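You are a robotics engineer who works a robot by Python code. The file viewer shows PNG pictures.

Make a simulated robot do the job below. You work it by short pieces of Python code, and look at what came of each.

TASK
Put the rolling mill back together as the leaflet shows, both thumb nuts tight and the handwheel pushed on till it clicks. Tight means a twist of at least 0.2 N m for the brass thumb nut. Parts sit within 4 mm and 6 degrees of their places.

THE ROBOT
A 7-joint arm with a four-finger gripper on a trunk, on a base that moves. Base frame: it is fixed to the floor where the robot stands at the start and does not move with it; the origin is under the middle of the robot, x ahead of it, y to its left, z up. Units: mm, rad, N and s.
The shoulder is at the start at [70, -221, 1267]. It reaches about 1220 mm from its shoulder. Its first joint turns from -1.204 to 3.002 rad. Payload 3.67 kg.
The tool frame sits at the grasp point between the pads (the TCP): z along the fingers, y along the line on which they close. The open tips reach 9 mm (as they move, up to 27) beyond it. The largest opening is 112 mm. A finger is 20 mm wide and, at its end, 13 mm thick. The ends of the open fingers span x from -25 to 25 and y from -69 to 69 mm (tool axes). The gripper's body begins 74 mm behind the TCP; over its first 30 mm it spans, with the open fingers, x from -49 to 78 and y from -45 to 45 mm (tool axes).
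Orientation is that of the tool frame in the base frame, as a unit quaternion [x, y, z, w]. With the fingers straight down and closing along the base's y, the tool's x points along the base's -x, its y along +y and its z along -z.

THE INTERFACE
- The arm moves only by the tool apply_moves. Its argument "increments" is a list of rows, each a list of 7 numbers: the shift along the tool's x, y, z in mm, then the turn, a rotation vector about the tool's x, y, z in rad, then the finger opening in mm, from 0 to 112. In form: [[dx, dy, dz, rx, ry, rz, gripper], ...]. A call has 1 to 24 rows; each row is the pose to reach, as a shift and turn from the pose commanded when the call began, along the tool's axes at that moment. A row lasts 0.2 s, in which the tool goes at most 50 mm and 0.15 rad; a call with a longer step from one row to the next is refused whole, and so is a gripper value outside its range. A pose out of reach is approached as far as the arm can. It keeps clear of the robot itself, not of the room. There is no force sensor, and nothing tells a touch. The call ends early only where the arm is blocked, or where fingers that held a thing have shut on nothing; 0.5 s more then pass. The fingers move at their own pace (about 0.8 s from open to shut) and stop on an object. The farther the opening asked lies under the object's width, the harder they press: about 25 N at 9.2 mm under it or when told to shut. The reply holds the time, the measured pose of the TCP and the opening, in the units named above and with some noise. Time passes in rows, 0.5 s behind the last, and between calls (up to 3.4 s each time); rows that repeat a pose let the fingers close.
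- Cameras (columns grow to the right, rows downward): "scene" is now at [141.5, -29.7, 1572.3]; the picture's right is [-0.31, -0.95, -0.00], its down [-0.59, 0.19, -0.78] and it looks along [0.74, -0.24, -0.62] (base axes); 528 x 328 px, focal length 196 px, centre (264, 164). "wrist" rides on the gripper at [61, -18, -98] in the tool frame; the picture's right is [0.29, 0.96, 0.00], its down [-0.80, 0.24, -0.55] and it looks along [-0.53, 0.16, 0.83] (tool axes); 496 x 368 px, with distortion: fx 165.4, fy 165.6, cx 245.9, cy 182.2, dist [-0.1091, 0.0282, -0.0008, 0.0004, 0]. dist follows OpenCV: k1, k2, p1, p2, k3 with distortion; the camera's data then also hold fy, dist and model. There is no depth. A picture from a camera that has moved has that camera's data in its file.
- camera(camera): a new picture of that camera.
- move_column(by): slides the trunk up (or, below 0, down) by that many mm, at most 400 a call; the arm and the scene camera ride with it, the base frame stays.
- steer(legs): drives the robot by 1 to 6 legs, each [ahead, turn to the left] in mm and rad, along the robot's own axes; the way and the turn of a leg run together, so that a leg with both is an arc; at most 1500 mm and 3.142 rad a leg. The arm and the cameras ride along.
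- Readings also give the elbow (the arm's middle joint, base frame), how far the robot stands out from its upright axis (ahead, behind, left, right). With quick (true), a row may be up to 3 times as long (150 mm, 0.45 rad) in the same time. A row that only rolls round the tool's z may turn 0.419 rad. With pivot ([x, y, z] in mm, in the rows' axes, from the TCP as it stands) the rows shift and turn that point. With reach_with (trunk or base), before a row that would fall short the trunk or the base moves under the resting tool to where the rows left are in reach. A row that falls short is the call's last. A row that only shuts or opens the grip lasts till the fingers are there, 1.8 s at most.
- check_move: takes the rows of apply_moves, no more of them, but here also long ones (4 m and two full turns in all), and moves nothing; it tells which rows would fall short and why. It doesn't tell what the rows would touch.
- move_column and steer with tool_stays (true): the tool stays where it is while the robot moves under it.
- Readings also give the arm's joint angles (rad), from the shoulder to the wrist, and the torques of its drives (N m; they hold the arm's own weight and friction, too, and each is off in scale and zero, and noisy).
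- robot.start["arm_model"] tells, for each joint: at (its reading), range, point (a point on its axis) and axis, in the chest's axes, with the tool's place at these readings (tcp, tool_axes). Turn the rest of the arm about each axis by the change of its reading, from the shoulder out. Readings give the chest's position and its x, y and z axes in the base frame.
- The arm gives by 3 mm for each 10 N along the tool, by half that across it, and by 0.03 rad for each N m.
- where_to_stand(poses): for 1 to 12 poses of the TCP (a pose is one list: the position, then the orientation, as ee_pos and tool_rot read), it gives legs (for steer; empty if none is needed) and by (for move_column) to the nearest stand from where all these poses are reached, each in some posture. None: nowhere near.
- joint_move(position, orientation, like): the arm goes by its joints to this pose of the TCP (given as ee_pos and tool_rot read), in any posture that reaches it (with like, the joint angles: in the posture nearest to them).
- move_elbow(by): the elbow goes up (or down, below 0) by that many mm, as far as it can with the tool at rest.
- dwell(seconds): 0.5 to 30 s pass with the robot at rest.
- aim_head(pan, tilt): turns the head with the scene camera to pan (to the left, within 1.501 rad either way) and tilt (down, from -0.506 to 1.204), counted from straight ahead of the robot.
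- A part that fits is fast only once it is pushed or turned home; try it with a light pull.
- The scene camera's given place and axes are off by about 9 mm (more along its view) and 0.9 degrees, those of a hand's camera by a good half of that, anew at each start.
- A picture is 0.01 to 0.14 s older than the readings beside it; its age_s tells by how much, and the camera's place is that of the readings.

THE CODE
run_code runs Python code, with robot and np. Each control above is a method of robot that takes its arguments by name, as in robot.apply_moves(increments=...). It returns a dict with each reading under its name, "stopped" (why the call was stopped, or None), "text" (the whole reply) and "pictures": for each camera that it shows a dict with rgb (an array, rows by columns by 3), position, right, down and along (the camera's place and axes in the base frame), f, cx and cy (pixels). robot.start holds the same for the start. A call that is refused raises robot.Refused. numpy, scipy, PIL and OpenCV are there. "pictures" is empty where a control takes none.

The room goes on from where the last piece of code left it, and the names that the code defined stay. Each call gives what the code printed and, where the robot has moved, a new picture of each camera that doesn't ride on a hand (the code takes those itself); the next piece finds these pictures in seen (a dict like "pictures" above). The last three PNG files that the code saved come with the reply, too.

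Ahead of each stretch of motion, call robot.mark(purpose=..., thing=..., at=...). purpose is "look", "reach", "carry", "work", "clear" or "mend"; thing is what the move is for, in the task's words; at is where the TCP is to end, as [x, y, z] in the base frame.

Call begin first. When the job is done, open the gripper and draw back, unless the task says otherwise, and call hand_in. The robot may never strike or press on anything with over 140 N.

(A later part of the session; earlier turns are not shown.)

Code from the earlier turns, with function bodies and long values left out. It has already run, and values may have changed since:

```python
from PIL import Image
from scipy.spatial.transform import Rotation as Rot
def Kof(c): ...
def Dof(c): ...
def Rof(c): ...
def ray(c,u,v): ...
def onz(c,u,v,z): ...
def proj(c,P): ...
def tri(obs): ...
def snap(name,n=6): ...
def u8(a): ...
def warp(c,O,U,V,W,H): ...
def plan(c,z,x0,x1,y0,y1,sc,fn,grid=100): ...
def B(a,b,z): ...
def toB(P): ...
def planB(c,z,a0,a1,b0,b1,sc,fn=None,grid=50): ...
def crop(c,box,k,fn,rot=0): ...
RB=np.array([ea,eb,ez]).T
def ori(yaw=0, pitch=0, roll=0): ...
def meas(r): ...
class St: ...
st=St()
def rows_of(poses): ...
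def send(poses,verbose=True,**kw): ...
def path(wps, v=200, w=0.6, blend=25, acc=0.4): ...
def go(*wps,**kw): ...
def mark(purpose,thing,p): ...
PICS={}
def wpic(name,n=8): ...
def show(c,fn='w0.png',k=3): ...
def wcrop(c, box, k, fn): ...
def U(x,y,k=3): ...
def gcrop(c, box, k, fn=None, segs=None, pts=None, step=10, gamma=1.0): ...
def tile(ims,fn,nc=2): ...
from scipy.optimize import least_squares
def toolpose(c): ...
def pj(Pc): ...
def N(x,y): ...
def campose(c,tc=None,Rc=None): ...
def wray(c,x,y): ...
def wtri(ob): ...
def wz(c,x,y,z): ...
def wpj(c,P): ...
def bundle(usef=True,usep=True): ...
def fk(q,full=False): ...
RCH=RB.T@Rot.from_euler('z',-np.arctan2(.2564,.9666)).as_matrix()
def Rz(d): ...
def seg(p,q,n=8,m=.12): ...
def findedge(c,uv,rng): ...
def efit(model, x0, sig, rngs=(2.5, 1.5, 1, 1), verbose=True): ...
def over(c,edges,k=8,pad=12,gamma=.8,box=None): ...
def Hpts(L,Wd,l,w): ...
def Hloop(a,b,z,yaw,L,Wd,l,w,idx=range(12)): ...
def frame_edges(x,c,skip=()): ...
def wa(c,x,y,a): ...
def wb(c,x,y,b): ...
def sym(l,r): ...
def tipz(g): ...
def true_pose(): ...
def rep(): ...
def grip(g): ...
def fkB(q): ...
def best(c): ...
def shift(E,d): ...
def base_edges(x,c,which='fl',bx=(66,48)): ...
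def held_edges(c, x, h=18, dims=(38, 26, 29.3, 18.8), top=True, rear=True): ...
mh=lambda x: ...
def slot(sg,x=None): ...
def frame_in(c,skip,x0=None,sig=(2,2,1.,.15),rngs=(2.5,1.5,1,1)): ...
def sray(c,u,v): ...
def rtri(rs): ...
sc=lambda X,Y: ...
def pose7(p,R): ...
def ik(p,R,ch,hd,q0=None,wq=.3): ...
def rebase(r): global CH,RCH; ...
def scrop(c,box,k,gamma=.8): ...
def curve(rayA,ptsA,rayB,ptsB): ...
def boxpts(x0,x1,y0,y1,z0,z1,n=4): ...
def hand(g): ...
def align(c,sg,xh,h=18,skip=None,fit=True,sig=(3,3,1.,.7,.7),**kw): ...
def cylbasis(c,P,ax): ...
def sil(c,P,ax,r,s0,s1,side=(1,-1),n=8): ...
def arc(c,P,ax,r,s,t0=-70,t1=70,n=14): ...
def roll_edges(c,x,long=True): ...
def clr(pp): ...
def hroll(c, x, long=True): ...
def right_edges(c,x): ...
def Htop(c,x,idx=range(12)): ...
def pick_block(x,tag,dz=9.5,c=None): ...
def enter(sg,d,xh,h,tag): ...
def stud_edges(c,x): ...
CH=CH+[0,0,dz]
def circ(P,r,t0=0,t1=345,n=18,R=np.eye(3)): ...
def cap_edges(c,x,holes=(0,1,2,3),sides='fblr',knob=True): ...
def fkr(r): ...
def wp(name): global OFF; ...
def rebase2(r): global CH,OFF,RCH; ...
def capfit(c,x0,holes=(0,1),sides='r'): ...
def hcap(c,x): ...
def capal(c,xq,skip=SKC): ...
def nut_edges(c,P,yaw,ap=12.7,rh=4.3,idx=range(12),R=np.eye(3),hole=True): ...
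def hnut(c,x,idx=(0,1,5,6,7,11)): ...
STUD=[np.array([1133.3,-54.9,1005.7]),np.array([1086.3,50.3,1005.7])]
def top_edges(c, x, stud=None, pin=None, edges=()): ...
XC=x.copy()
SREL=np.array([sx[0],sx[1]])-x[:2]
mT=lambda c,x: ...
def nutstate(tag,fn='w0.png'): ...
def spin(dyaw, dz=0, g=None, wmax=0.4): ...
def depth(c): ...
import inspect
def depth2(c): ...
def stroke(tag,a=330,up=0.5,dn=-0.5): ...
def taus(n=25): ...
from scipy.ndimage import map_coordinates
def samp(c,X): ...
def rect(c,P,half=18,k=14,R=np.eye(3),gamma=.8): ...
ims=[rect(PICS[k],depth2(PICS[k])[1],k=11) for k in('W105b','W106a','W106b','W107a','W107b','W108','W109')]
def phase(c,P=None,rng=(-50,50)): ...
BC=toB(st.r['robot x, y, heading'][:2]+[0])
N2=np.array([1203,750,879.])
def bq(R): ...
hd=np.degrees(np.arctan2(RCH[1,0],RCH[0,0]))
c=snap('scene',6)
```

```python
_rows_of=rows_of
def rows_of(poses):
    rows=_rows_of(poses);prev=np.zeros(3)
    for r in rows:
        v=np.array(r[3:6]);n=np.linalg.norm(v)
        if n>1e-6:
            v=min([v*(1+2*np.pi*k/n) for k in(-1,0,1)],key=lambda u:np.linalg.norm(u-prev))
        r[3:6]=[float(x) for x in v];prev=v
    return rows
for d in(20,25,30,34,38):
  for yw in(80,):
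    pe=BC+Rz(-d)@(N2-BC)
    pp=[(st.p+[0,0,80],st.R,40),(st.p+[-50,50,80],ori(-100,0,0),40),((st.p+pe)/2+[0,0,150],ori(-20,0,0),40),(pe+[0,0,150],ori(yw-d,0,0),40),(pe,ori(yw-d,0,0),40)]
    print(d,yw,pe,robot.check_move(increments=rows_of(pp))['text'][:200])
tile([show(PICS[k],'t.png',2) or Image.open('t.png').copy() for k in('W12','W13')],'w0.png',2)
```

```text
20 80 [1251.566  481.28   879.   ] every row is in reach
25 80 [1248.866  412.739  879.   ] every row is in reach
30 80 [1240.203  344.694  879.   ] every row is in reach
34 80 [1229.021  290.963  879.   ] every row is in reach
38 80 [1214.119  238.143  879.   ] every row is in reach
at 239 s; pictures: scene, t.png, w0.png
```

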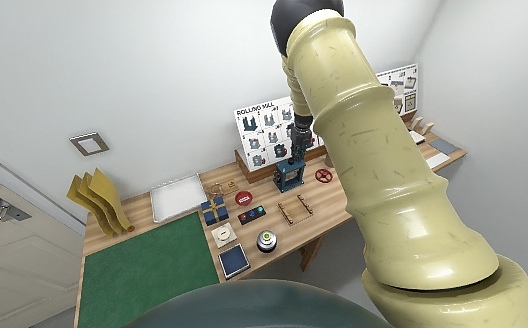

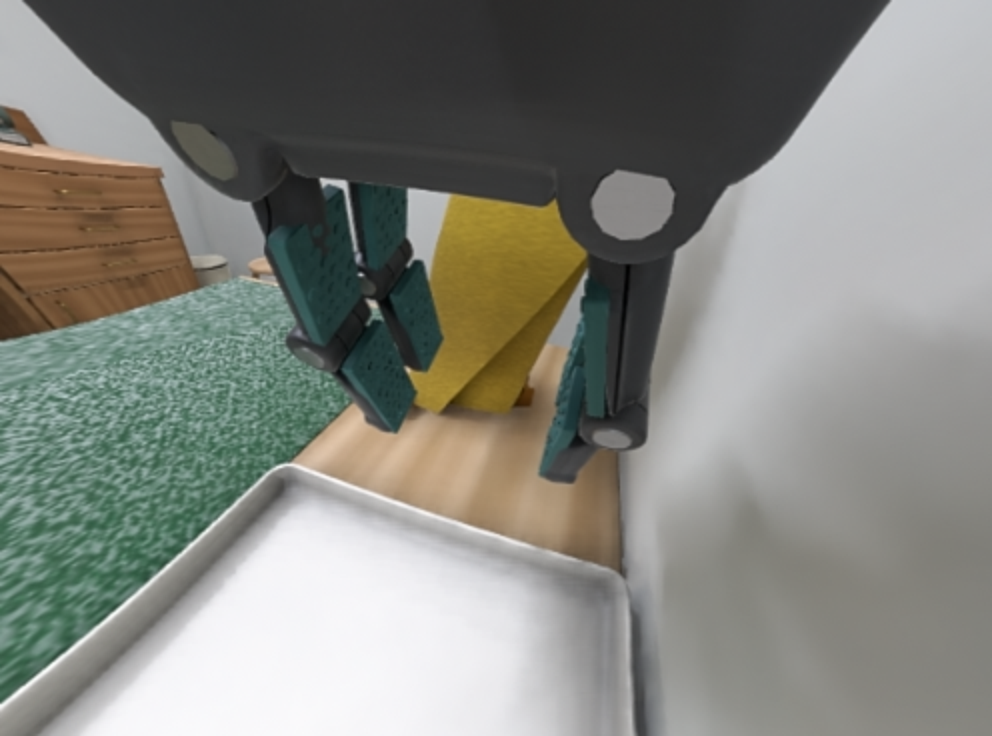

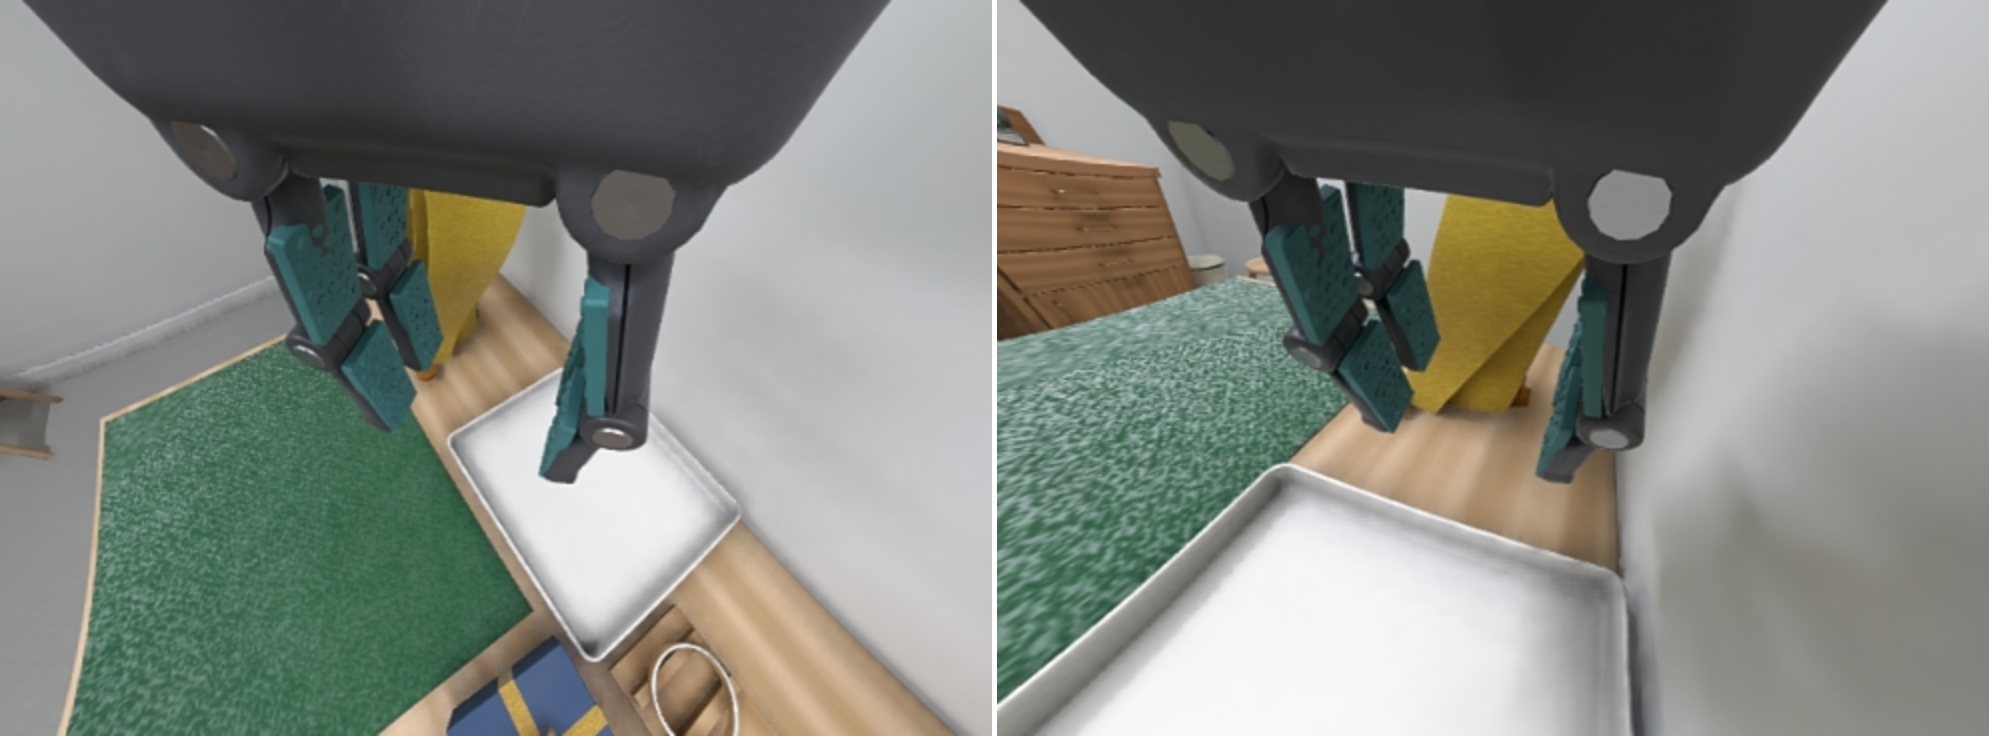

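```python
mark('clear','thumb nut',(1105,-30,1085))
grip(38)
go(((1133,-54.2,1058),ori(-190,0,0),38,120),((1105,-30,1085),ori(-150,0,0),38),w=.7);st.yaw=-150
c=wp('W110');gcrop(c,(150,120,370,300),5,'w0.png',gamma=.8)
```

```text
t 240.6 cmd [1133.   -54.2 1020.8] err [-0.198 -1.18  -2.1  ] rot [-0.114 -0.005  0.19 ] open 38.1 
  q [2.098, -0.255, -0.274, 1.546, 0.613, -0.663, 2.464] tau [51.56, 1.45, -5.67, -8.74, 0.28, 0.41, -0.17]
t 242.8 cmd [1105.  -30. 1085.] err [ 0.135 -1.739  0.3  ] rot [-0.318 -0.132 -0.042] open 38.1 
  q [2.262, -0.18, -0.143, 1.674, 0.379, -0.627, 1.93] tau [47.86, 1.79, -3.72, -8.89, 0.28, 0.5, -0.07]
W110 tool [1105.181  -31.214 1085.383] err [ 0.181 -1.214  0.383] rot [-0.328 -0.054  0.083] lean [0.0, -0.0002] OFF [2.161 1.164 0.472]
at 243 s; pictures: scene, w0.png
```

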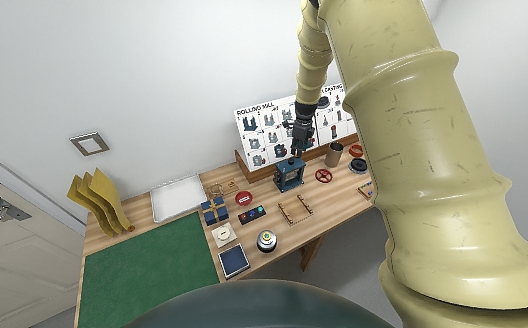

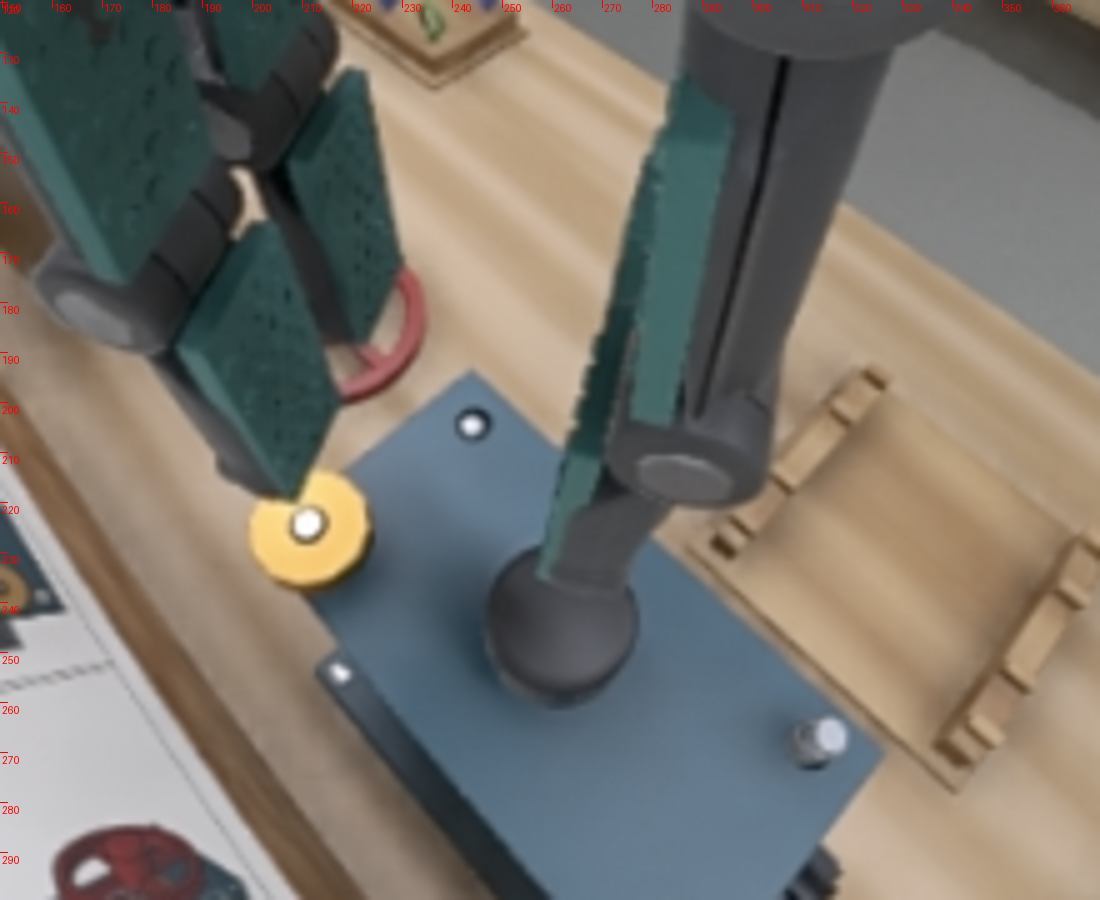

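```python
mark('reach','thumb nut',N2)
pp=path([((1085,90,1085),ori(-105,0,0),40),((1165,380,1010),ori(-20,0,0),40)],w=.7)
print(robot.check_move(increments=rows_of(pp))['text'],clr(pp))
send(pp);st.yaw=-20
c=wp('W111');show(c,'w0.png',2)
r=robot.steer(legs=[[0,float(np.radians(25))]]);print(r['text']);rebase(r)
c=wp('W112');show(c,'w1.png',3)
```

```text
every row is in reach [40, 40, 40, 40, 40, 47, 55, 66, 79, 92, 110, 130, 152, 175, 200, 223, 249, 268, 275]
t 247.0 cmd [1165.  380. 1010.] err [-0.065  1.14  -3.   ] rot [ 0.12   0.11  -0.155] open 41.0 
  q [2.105, -0.272, 0.572, 1.595, -0.637, -0.63, 0.997] tau [45.18, 9.34, 8.25, -8.53, 0.37, 0.45, -0.05]
W111 tool [1164.989  380.675 1007.933] err [-0.011  0.675 -2.067] rot [ 0.093  0.181 -0.167] lean [0.0001, -0.0003] OFF [2.057 1.613 0.25 ]
clock: 248.8
ee_pos: [1279.7, 371.0, 1006.5]
tool_rot: [0.081, 0.997, 0.003, -0.003]
opening: 41.0
joint angles: [2.103, -0.271, 0.572, 1.595, -0.637, -0.628, 0.99]
joint torques: [45.96, 9.56, 7.2, -9.23, 0.35, 0.53, -0.09]
elbow: [1060.1, 161.3, 1600.9]
trunk travel left (down, up): [-823.0, 17.0]
robot x, y, heading: [572.9, 346.1, -0.239]
stands out: [744.0, 280.0, 300.0, 305.0]
chest position: [575.2, 342.4, 1375.0]
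chest axes: [[0.9712, -0.2382, -0.0003], [0.2382, 0.9712, 0.0005], [0.0002, -0.0005, 1.0]]
head pan, tilt: [-0.052, 0.799]
chest [ 465.462  479.149 1374.861] cmd [1140.257  690.183 1009.061] meas [1139.935  689.798 1006.5  ] [0.277 0.399 0.274]
W112 tool [1140.416  689.518 1006.956] err [ 0.159 -0.664 -2.105] rot [0.138 0.297 0.191] lean [0.0002, -0.0005] OFF [1.756 1.648 0.567]
at 249 s; pictures: scene, w0.png, w1.png
```

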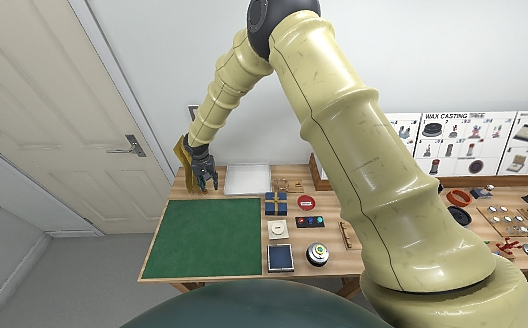

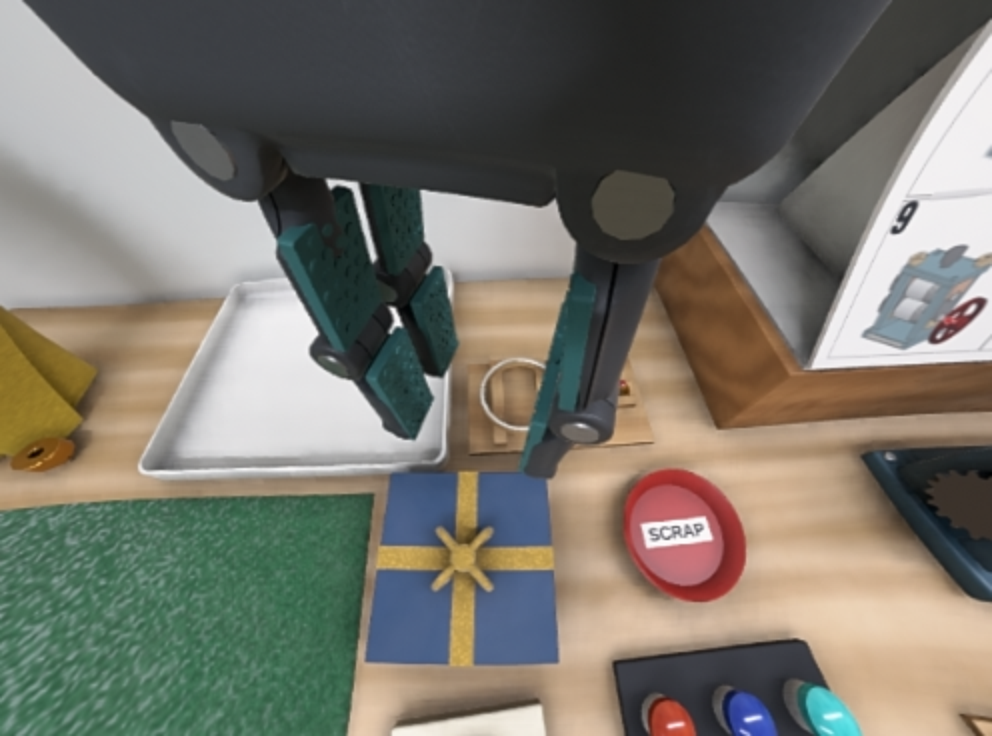

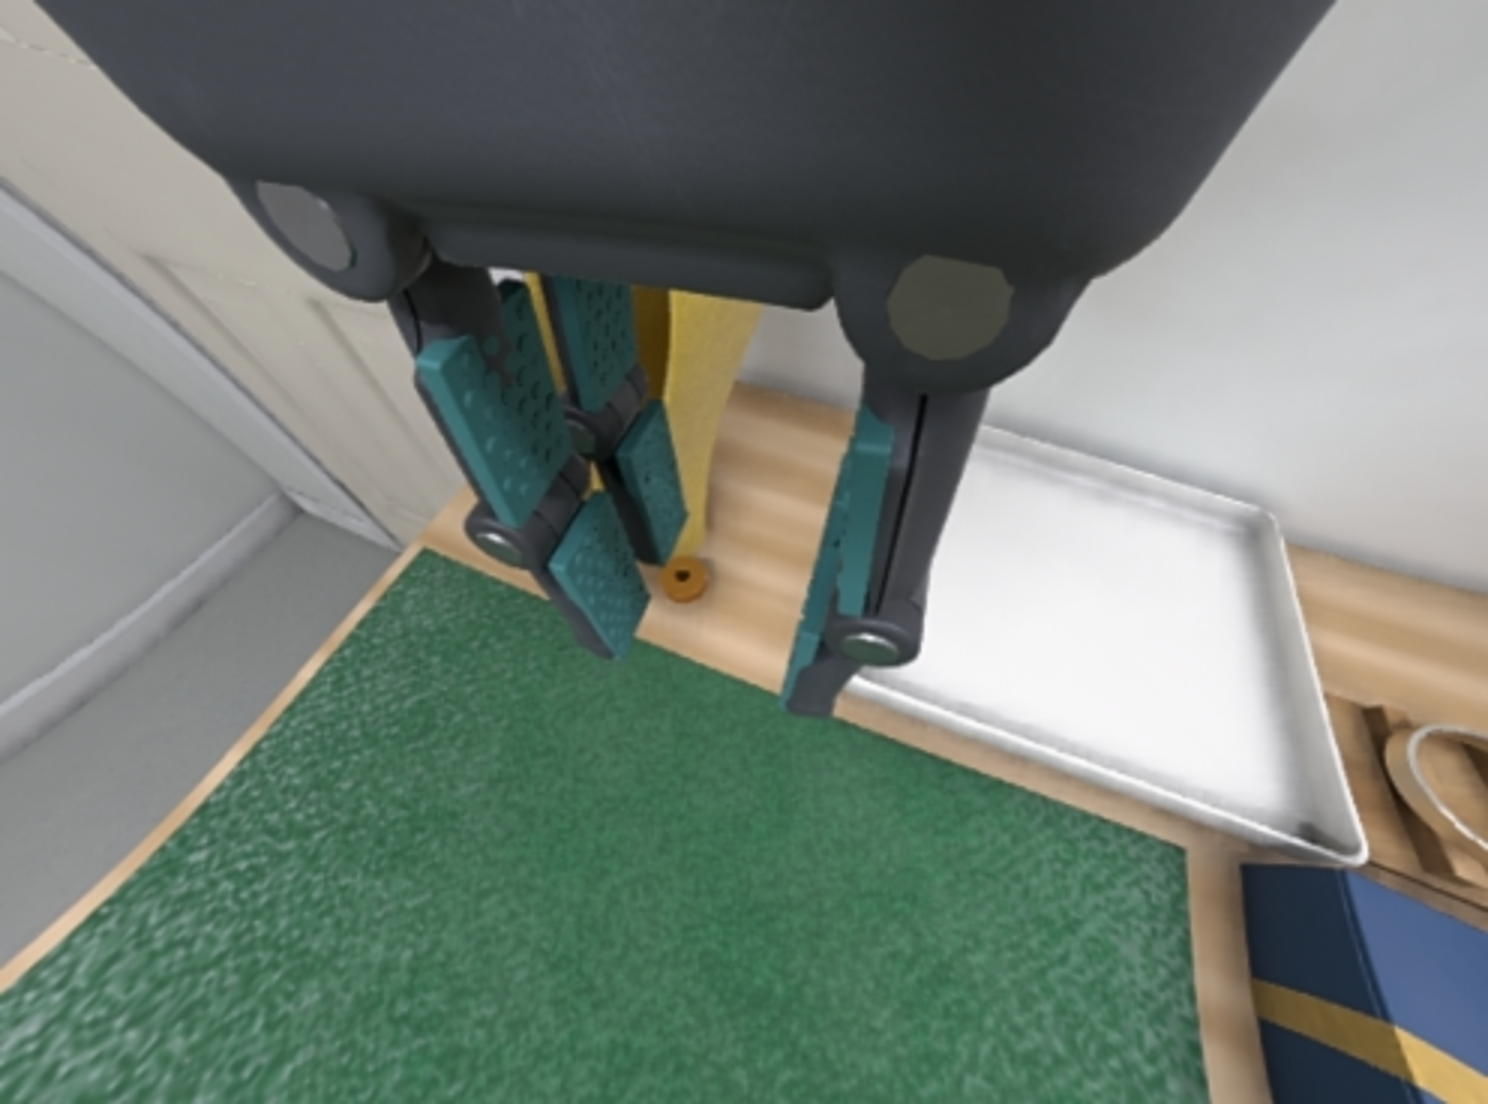

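```python
P=wz(c,*N(683,576),863);print(P,wtri({'W112':N(683,576),'W111':(36/2,452/2)}))
x=efit(lambda x:[(c,circ(np.r_[x[:2],863],4.28)),(c,circ(np.r_[x[:2],863],12.85,-80,60,9))],P[:2],[3,3],(2,1));print(x)
go(((x[0]-12,x[1]-12,935),ori(30,0,0),41),((x[0],x[1],908),ori(36,0,0),41,100));st.yaw=36
c=wp('W113');gcrop(c,(180,150,320,270),8,'w0.png',gamma=.8)
```

```text
[1199.873  747.233  863.   ] [1200.614  747.299  863.29 ]
fit [1200.337  748.064] 
 sd [0.26  0.254] rms px 0.31
[1200.337  748.064]
t 250.9 cmd [1200.337  748.064  908.   ] err [ 0.387  1.519 -2.1  ] rot [0.005 0.256 0.103] open 41.0 
  q [1.777, -0.278, 0.654, 1.237, -0.88, -0.796, 0.51] tau [50.07, 3.89, 11.12, -7.86, 0.31, 0.46, -0.08]
W113 tool [1200.419  749.639  905.982] err [ 0.082  1.575 -2.018] rot [-0.027  0.242  0.24 ] lean [0.0003, 0.0] OFF [1.752 1.522 0.897]
at 251 s; pictures: scene, w0.png
```

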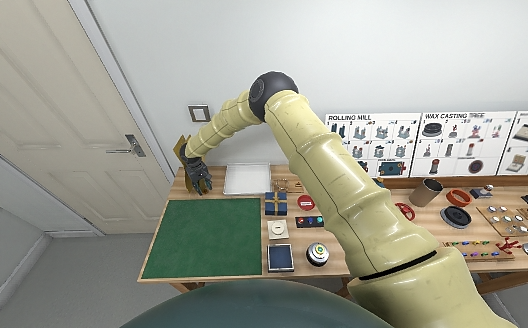

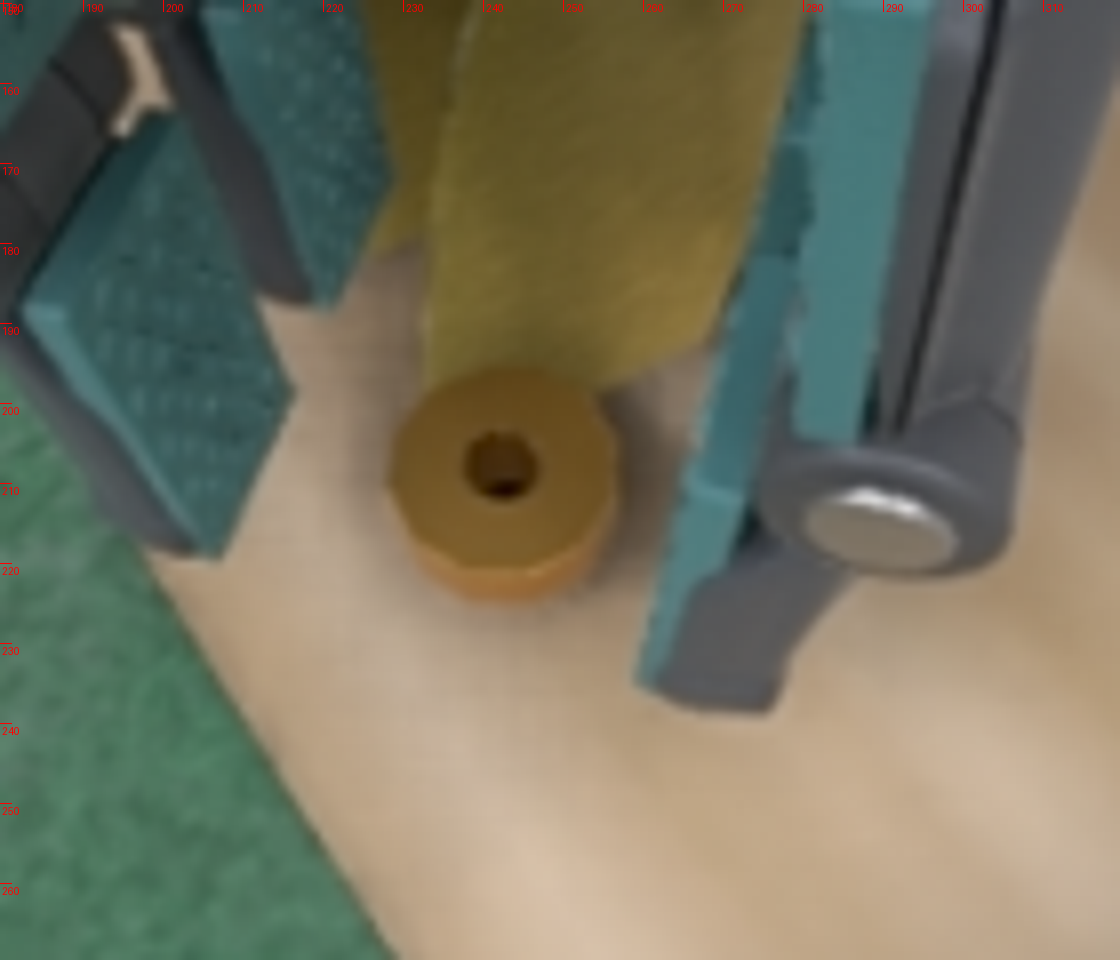

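```python
for y0 in(0,10,20):
    x=efit(lambda x:nut_edges(c,x[:3],x[3],12.63,4.28),[1200.3,748,863,y0],[3,3,1.5,15],(2.5,1.5,1))
print(phase(c,x[:3],(-100,100)),wtri({'W112':N(683,576),'W111':(36/2,452/2),'W113':(242.3,207.8)}))
over(c,nut_edges(c,x[:3],x[3],12.63,4.28),10).save('w0.png')
```

```text
fit [1199.989  749.873  864.208   -4.301] 
 sd [0.182 0.314 0.78  2.046] rms px 0.32
fit [1200.012  749.877  864.173   18.35 ] 
 sd [0.174 0.311 0.775 2.003] rms px 0.29
fit [1200.018  749.891  864.131   20.033] 
 sd [0.165 0.295 0.73  2.035] rms px 0.29
(np.float64(4.0), np.float64(0.08)) [1200.748  748.847  862.51 ]
at 251 s; pictures: w0.png
```

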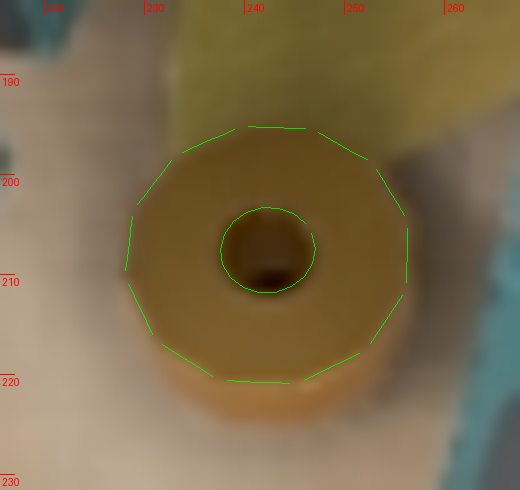

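```python
pp=path([((1200.1,748.8,880.8),ori(49,0,0),41,70)]);send(pp);st.yaw=49
c=wp('W114');print(efit(lambda x:hnut(c,x,range(12))[0],[0,0,-16,0],[2,2,2,8],(3,2,1)))
grip(14)
c=wp('W115');print(efit(lambda x:hnut(c,x)[0],[0,0,-16,0],[1,1,2,8],(3,2,1)))
tile([gcrop(PICS[k],(195,160,305,250),7,gamma=.8) for k in('W114','W115')],'w0.png',2)
```

```text
t 252.0 cmd [1200.1  748.8  880.8] err [-1.121  0.729 -1.8  ] rot [0.049 0.571 0.2  ] open 41.0 
  q [1.719, -0.274, 0.663, 1.201, -0.927, -0.805, 0.293] tau [47.85, 1.65, 9.86, -6.65, 0.17, 0.54, -0.06]
W114 tool [1198.807  750.021  878.489] err [-1.293  1.221 -2.311] rot [-0.08   0.539  0.257] lean [-0.0001, 0.0] OFF [1.605 1.463 0.989]
fit [ -0.334  -1.623 -14.088   4.299] 
 sd [0.355 0.161 0.603 2.212] rms px 0.43
[ -0.334  -1.623 -14.088   4.299]
t 252.8 cmd [1200.1  748.8  880.8] err [-1.018  0.343 -2.2  ] rot [-0.158  0.036  0.2  ] open 23.9 
  q [1.724, -0.278, 0.658, 1.206, -0.93, -0.796, 0.302] tau [48.9, 0.85, 10.22, -7.62, 0.17, 0.57, -0.14]
W115 tool [1199.1    749.863  878.377] err [-1.     1.063 -2.423] rot [-0.156  0.077  0.281] lean [0.0001, -0.0002] OFF [1.61  1.049 0.8  ]
fit [  0.524   0.25  -15.267  -0.469] 
 sd [0.435 0.225 0.878 2.992] rms px 0.35
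[  0.524   0.25  -15.267  -0.469]
at 253 s; pictures: scene, w0.png
```

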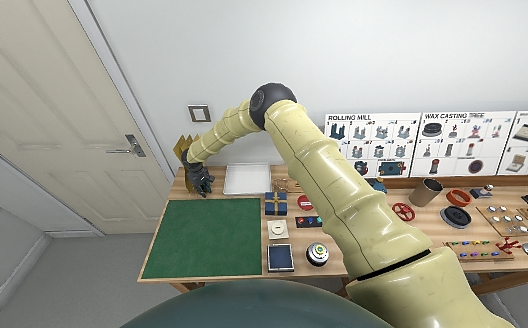

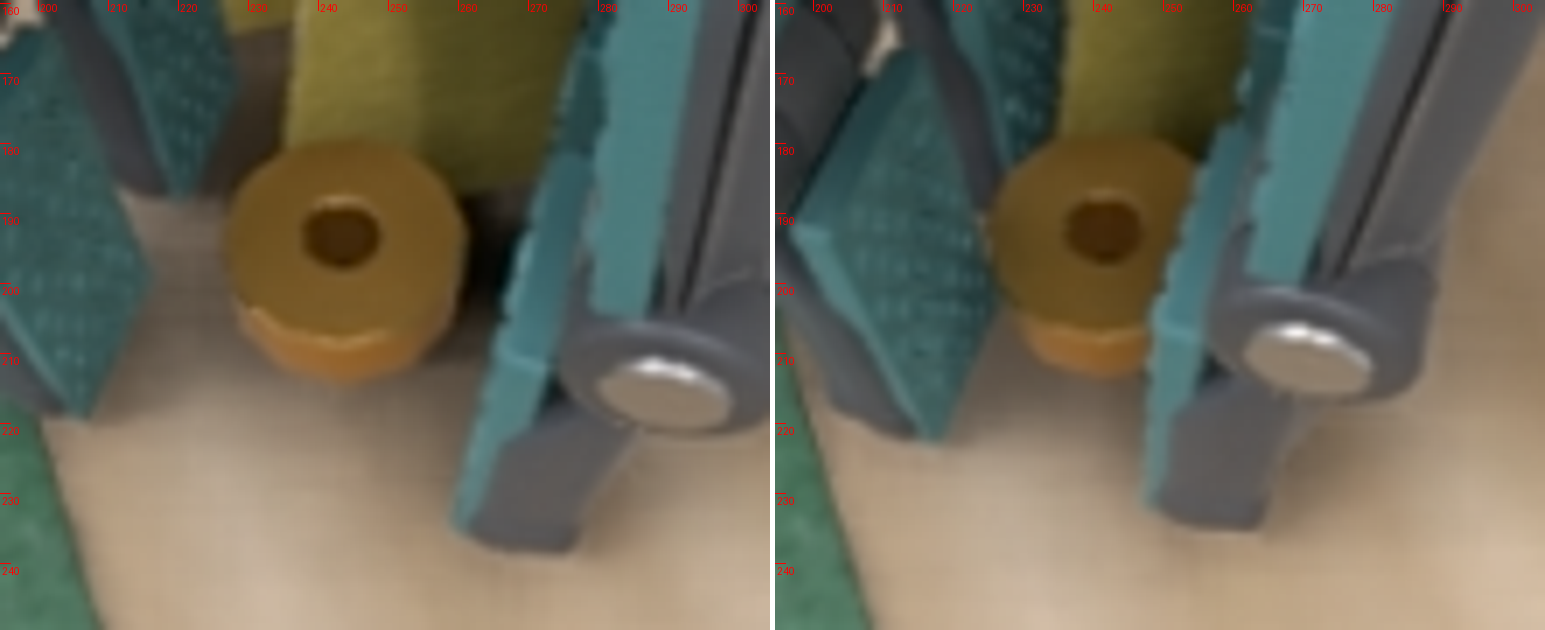

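```python
mark('carry','thumb nut',(1086.4,50.4,1023))
pp=path([((1196,743,930),ori(50,0,0),14,150),((1175,660,1020),ori(80,0,0),14),((1154,500,1072),ori(125,0,0),14)],w=.7)
print(robot.check_move(increments=rows_of(pp))['text']);send(pp)
c=wp('W116');print(efit(lambda x:hnut(c,x)[0],[0,0,-15,0],[.3,.3,2,8],(3,2,1)))
assert st.r['opening']>21
r=robot.steer(legs=[[0,-0.44]]);print(r['text']);rebase(r)
c=wp('W117');show(c,'w1.png',3)
```

```text
every row is in reach
t 256.2 cmd [1154.  500. 1072.] err [ 0.888 -0.317 -2.4  ] rot [0.294 0.137 0.121] open 23.9 
  q [2.04, 0.295, 0.801, 1.845, -1.208, -0.892, -0.923] tau [46.47, -2.13, 14.83, -5.03, 0.35, 0.55, -0.03]
W116 tool [1154.779  499.988 1069.686] err [ 0.779 -0.012 -2.314] rot [0.302 0.06  0.229] lean [0.0003, -0.0003] OFF [1.868 0.873 0.935]
fit [ -0.612  -0.085 -13.172   0.398] 
 sd [0.354 0.154 0.607 2.412] rms px 0.4
[ -0.612  -0.085 -13.172   0.398]
clock: 258.0
ee_pos: [1111.6, -86.0, 1069.1]
tool_rot: [-0.674, 0.738, 0.001, 0.0]
opening: 23.9
joint angles: [2.042, 0.29, 0.799, 1.843, -1.206, -0.895, -0.92]
joint torques: [47.49, -1.4, 14.16, -5.34, 0.36, 0.39, -0.17]
elbow: [771.5, -259.6, 1580.9]
trunk travel left (down, up): [-823.0, 17.0]
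robot x, y, heading: [576.3, 344.8, -0.685]
stands out: [762.0, 280.0, 300.0, 432.0]
chest position: [575.8, 341.3, 1374.4]
chest axes: [[0.776, -0.6308, -0.0005], [0.6308, 0.776, -0.0003], [0.0006, -0.0001, 1.0]]
head pan, tilt: [-0.052, 0.799]
chest [ 466.256  479.533 1373.77 ] cmd [1097.534  203.838 1070.909] meas [1095.941  204.853 1069.1  ] [0.062 0.097 0.148]
W117 tool [1097.756  205.553 1069.287] err [ 0.223  1.715 -1.621] rot [0.006 0.087 0.181] lean [0.0006, -0.0001] OFF [1.469 0.967 1.25 ]
at 258 s; pictures: scene, w1.png
```

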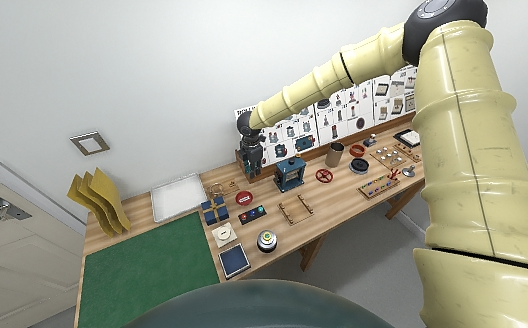

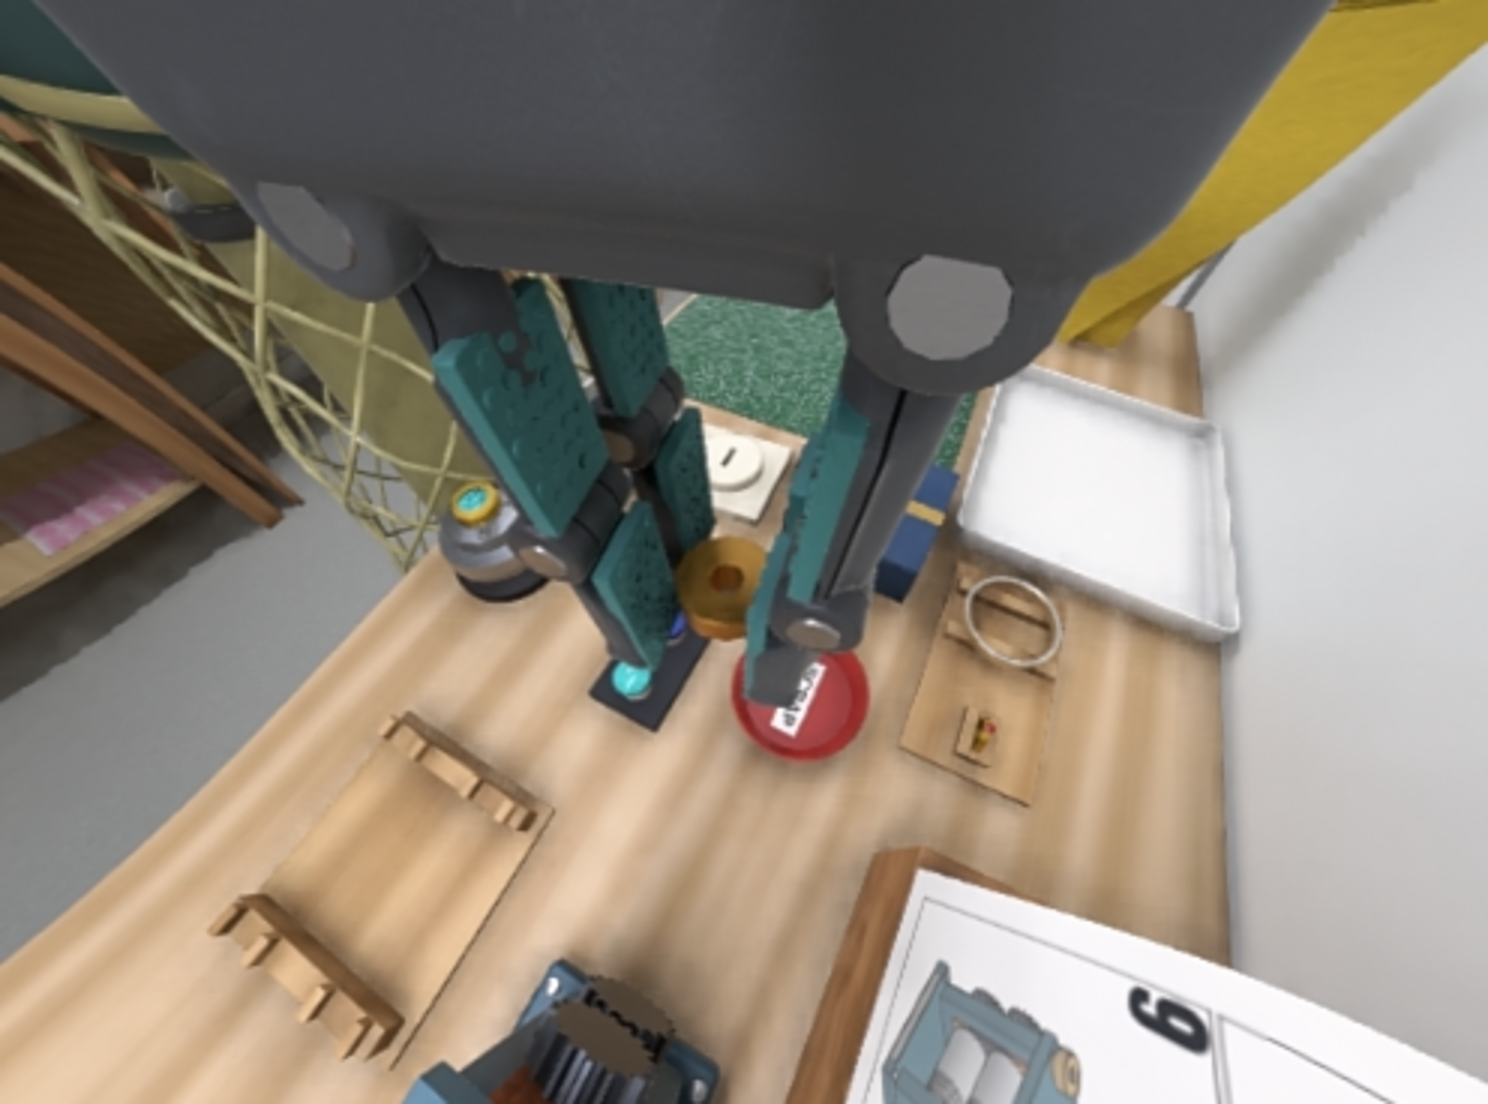

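```python
pp=path([((1086.4,50.4,1072),ori(170,0,0),14)],w=.7)
print(robot.check_move(increments=rows_of(pp))['text'],clr(pp));send(pp);st.yaw=170
c=wp('W118');gcrop(c,(140,150,340,320),6,'w0.png',gamma=.8)
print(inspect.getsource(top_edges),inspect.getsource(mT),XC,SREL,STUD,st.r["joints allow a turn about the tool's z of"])
```

```text
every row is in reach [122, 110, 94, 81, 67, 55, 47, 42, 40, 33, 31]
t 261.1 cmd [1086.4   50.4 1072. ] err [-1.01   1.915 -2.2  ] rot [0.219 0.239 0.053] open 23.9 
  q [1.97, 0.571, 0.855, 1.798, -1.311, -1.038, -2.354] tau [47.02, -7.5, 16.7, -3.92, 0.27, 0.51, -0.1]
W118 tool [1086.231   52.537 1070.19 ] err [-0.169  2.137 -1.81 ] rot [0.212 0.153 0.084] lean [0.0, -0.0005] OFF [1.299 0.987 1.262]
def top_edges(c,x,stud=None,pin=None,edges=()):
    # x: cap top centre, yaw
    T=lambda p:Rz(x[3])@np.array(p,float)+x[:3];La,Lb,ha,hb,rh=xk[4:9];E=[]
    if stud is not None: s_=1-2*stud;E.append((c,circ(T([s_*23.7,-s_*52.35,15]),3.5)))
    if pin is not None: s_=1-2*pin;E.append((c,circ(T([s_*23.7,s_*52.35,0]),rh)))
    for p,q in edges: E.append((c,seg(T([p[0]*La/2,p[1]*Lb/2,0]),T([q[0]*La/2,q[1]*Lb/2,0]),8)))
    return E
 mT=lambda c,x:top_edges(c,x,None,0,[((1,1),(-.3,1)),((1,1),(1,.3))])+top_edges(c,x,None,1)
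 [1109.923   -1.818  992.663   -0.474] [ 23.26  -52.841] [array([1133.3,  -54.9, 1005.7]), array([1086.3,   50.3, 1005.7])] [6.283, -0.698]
at 261 s; pictures: scene, w0.png
```

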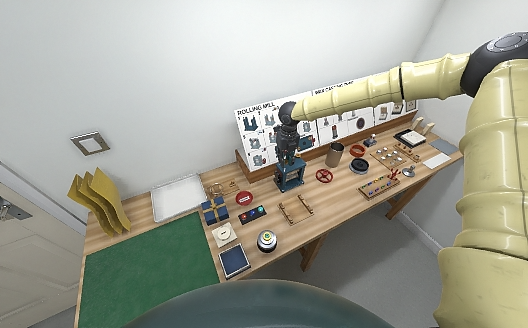

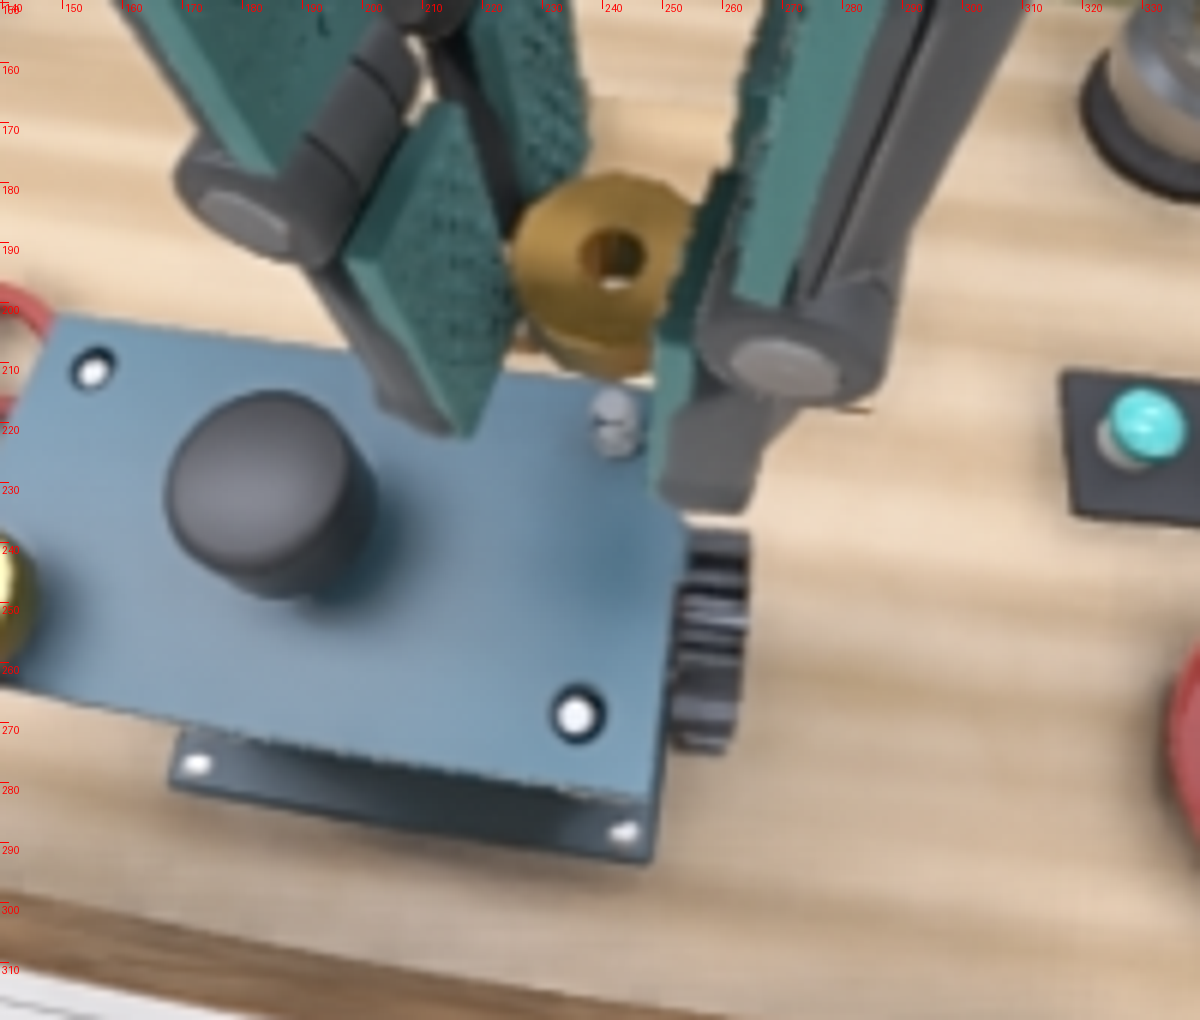

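```python
m2=lambda c,x,s=True:top_edges(c,x,1 if s else None,0,[((1,-.9),(1,-.2)),((-1,-1),(-1,0)),((-1,-1),(-.5,-1))])+top_edges(c,x,None,1)+top_edges(c,x,None,None,[((1,0),(1,.95)),((-.1,1),(.6,1))])
x=efit(lambda x:m2(c,x),XC,[2,2,1,.2],(3,2,1,1));xn=efit(lambda x:hnut(c,x)[0],[0,0,-14,0],[.2,.2,2,8],(3,2,1))
S=Rz(x[3])@[-23.7,52.35,15]+x[:3];print('stud',S,wz(c,241.7,217,S[2]),'nut',hnut(c,xn)[1],'diff',S-hnut(c,xn)[1])
over(c,m2(c,x)+hnut(c,xn)[0],8).save('w0.png')
```

```text
fit [1109.995   -0.289  991.637   -0.513] 
 sd [0.101 0.13  0.279 0.092] rms px 0.42
fit [  0.066  -0.007 -14.146   2.134] 
 sd [0.178 0.107 0.327 2.076] rms px 0.35
stud [1086.765   52.271 1006.637] [1086.532   51.108 1006.637] nut [1086.129   52.607 1056.044] diff [  0.636  -0.336 -49.407]
at 261 s; pictures: w0.png
```

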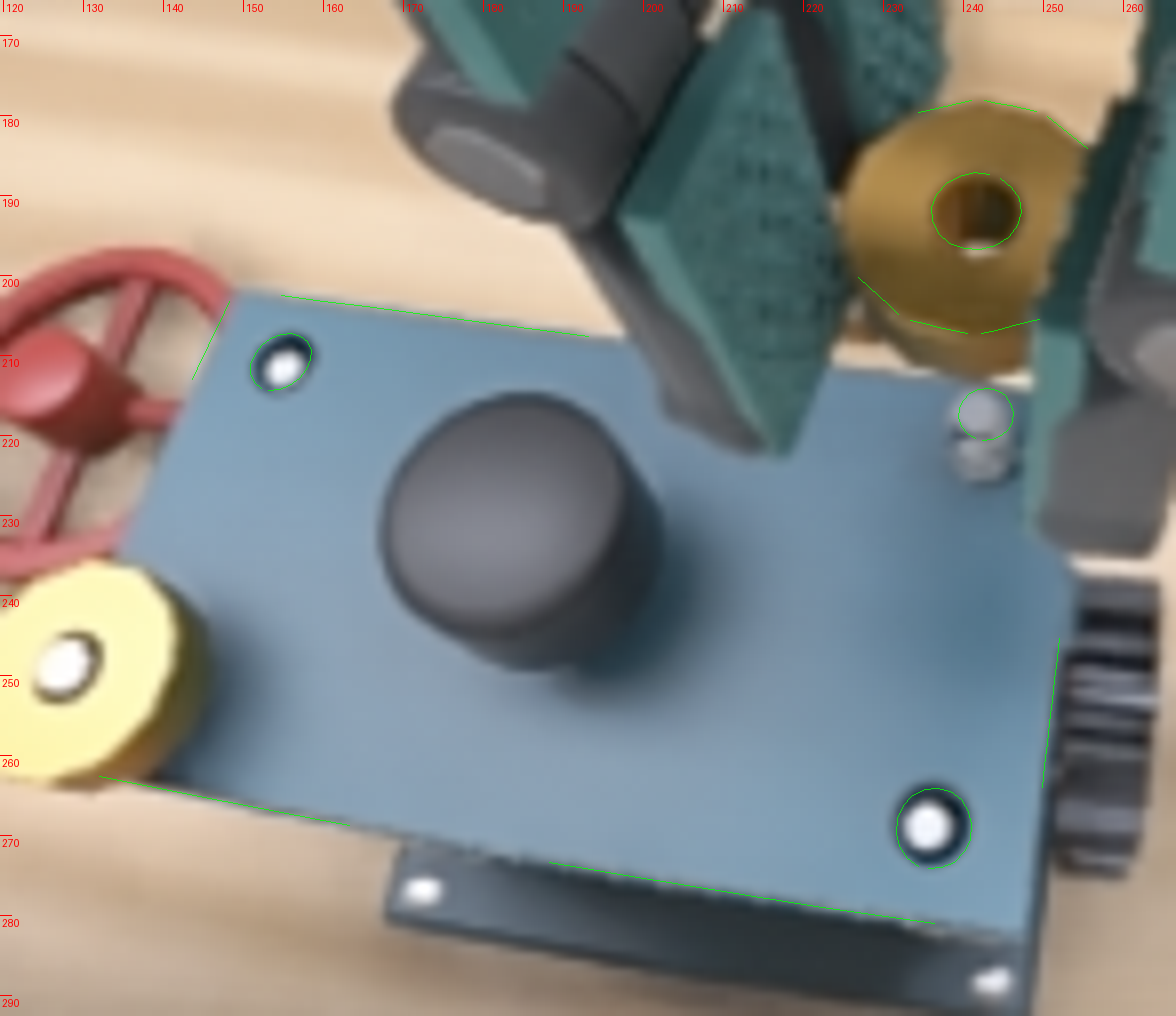

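```python
s=efit(lambda v:[(c,circ(np.r_[v[:2],S[2]],3.2))],[1086.5,51.1],[1,1],(1.2,.8));SREL2=s-x[:2];X2=x.copy();print(s,SREL2)
go(((1086.8,49.2,1039.5),None,14,80))
c=wp('W119')
m3=lambda c,x:top_edges(c,x,None,0,[((1,-.6),(1,0))])+top_edges(c,x,None,None,[((1,0),(1,.95)),((.2,1),(.9,1))])
x=efit(lambda x:m3(c,x)+top_edges(c,x,None,1),X2,[2,2,.7,.1],(3,2,1,1));xn=efit(lambda x:hnut(c,x)[0],xn,[.2,.2,2,8],(2,1))
print('stud-nut',x[:2]+SREL2-hnut(c,xn)[1][:2],'nut top over cap',hnut(c,xn)[1][2]-x[2])
over(c,m3(c,x)+top_edges(c,x,None,1)+hnut(c,xn)[0],7).save('w0.png')
```

```text
fit [1086.428   51.037] 
 sd [0.205 0.193] rms px 0.39
[1086.428   51.037] [-23.567  51.326]
t 262.4 cmd [1086.8   49.2 1039.5] err [-0.145  1.487 -2.6  ] rot [0.219 0.239 0.053] open 23.9 
  q [1.934, 0.555, 0.829, 1.782, -1.335, -0.993, -2.349] tau [47.71, -5.17, 16.69, -2.99, 0.28, 0.54, -0.04]
W119 tool [1086.58    50.936 1036.971] err [-0.22   1.736 -2.529] rot [0.254 0.161 0.106] lean [-0.0001, -0.0004] OFF [1.204 0.96  1.469]
fit [1110.315    0.09   991.123   -0.393] 
 sd [0.105 0.109 0.262 0.097] rms px 0.45
fit [ -0.854  -0.228 -13.028   1.259] 
 sd [0.423 0.177 0.701 2.724] rms px 0.48
stud-nut [-0.676  0.344] nut top over cap 32.81835634717186
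at 262 s; pictures: scene, w0.png
```

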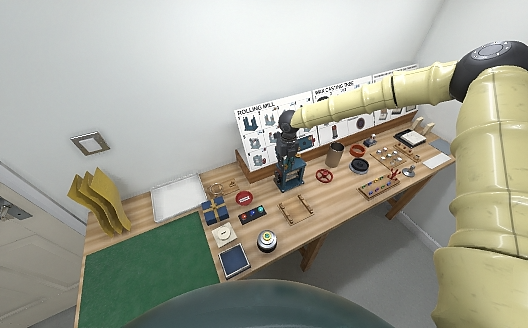

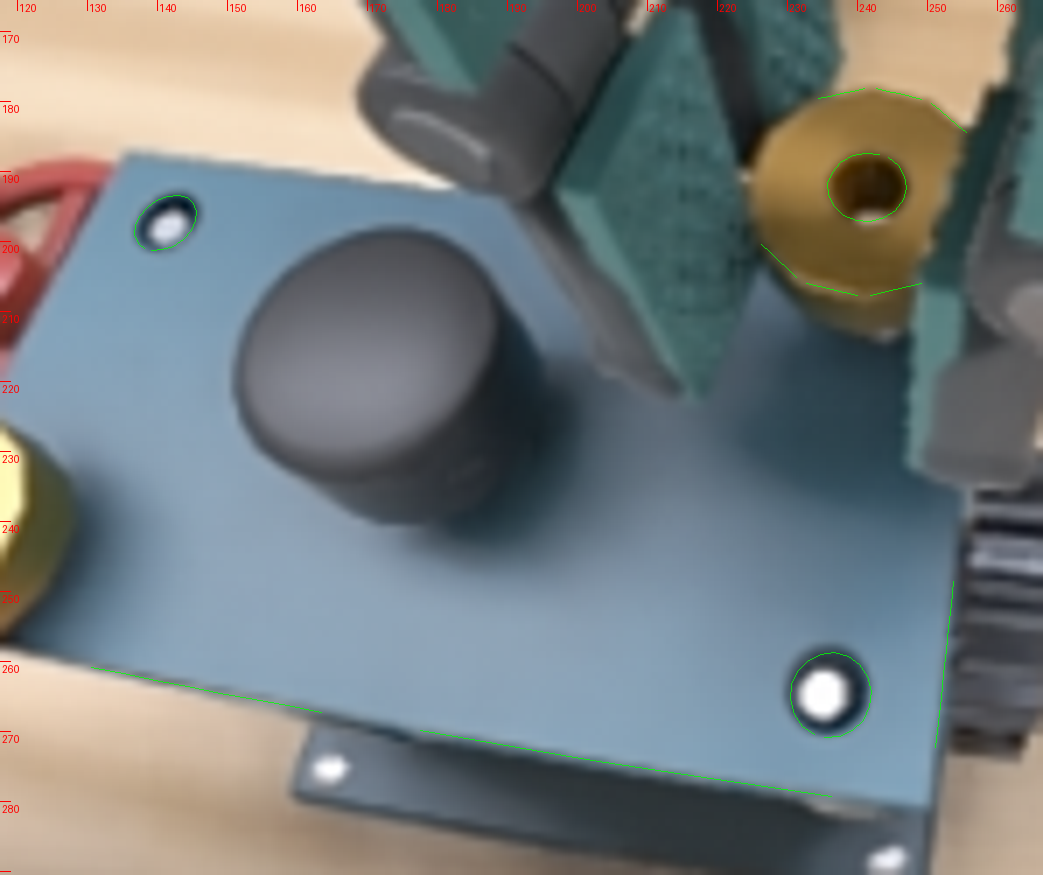

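```python
go(((1086.8,49.5,1023.8),None,14,25))
c=wp('W120');print(depth2(c));gcrop(c,(195,160,305,250),8,'w0.png',gamma=.8)
```

```text
t 263.8 cmd [1086.8   49.5 1023.8] err [-0.739  1.856  0.1  ] rot [0.11  0.12  0.053] open 23.6 
  q [1.913, 0.552, 0.829, 1.773, -1.353, -0.988, -2.342] tau [44.65, -6.86, 15.89, -1.75, 0.4, 1.18, -0.21]
W120 tool [1086.519   50.792 1023.538] err [-0.281  1.292 -0.262] rot [-0.014  0.197  0.077] lean [-0.0007, -0.0002] OFF [1.253 1.557 1.291]
(array([ -1.213,  -0.47 , -12.38 ,  -1.786]), array([1087.752,   51.043, 1011.154]), [array([-2.39,  2.88]), array([-2.39,  2.89]), array([2.61, 2.78]), array([2.6 , 2.79]), array([2.64, 2.78])])
at 264 s; pictures: scene, w0.png
```

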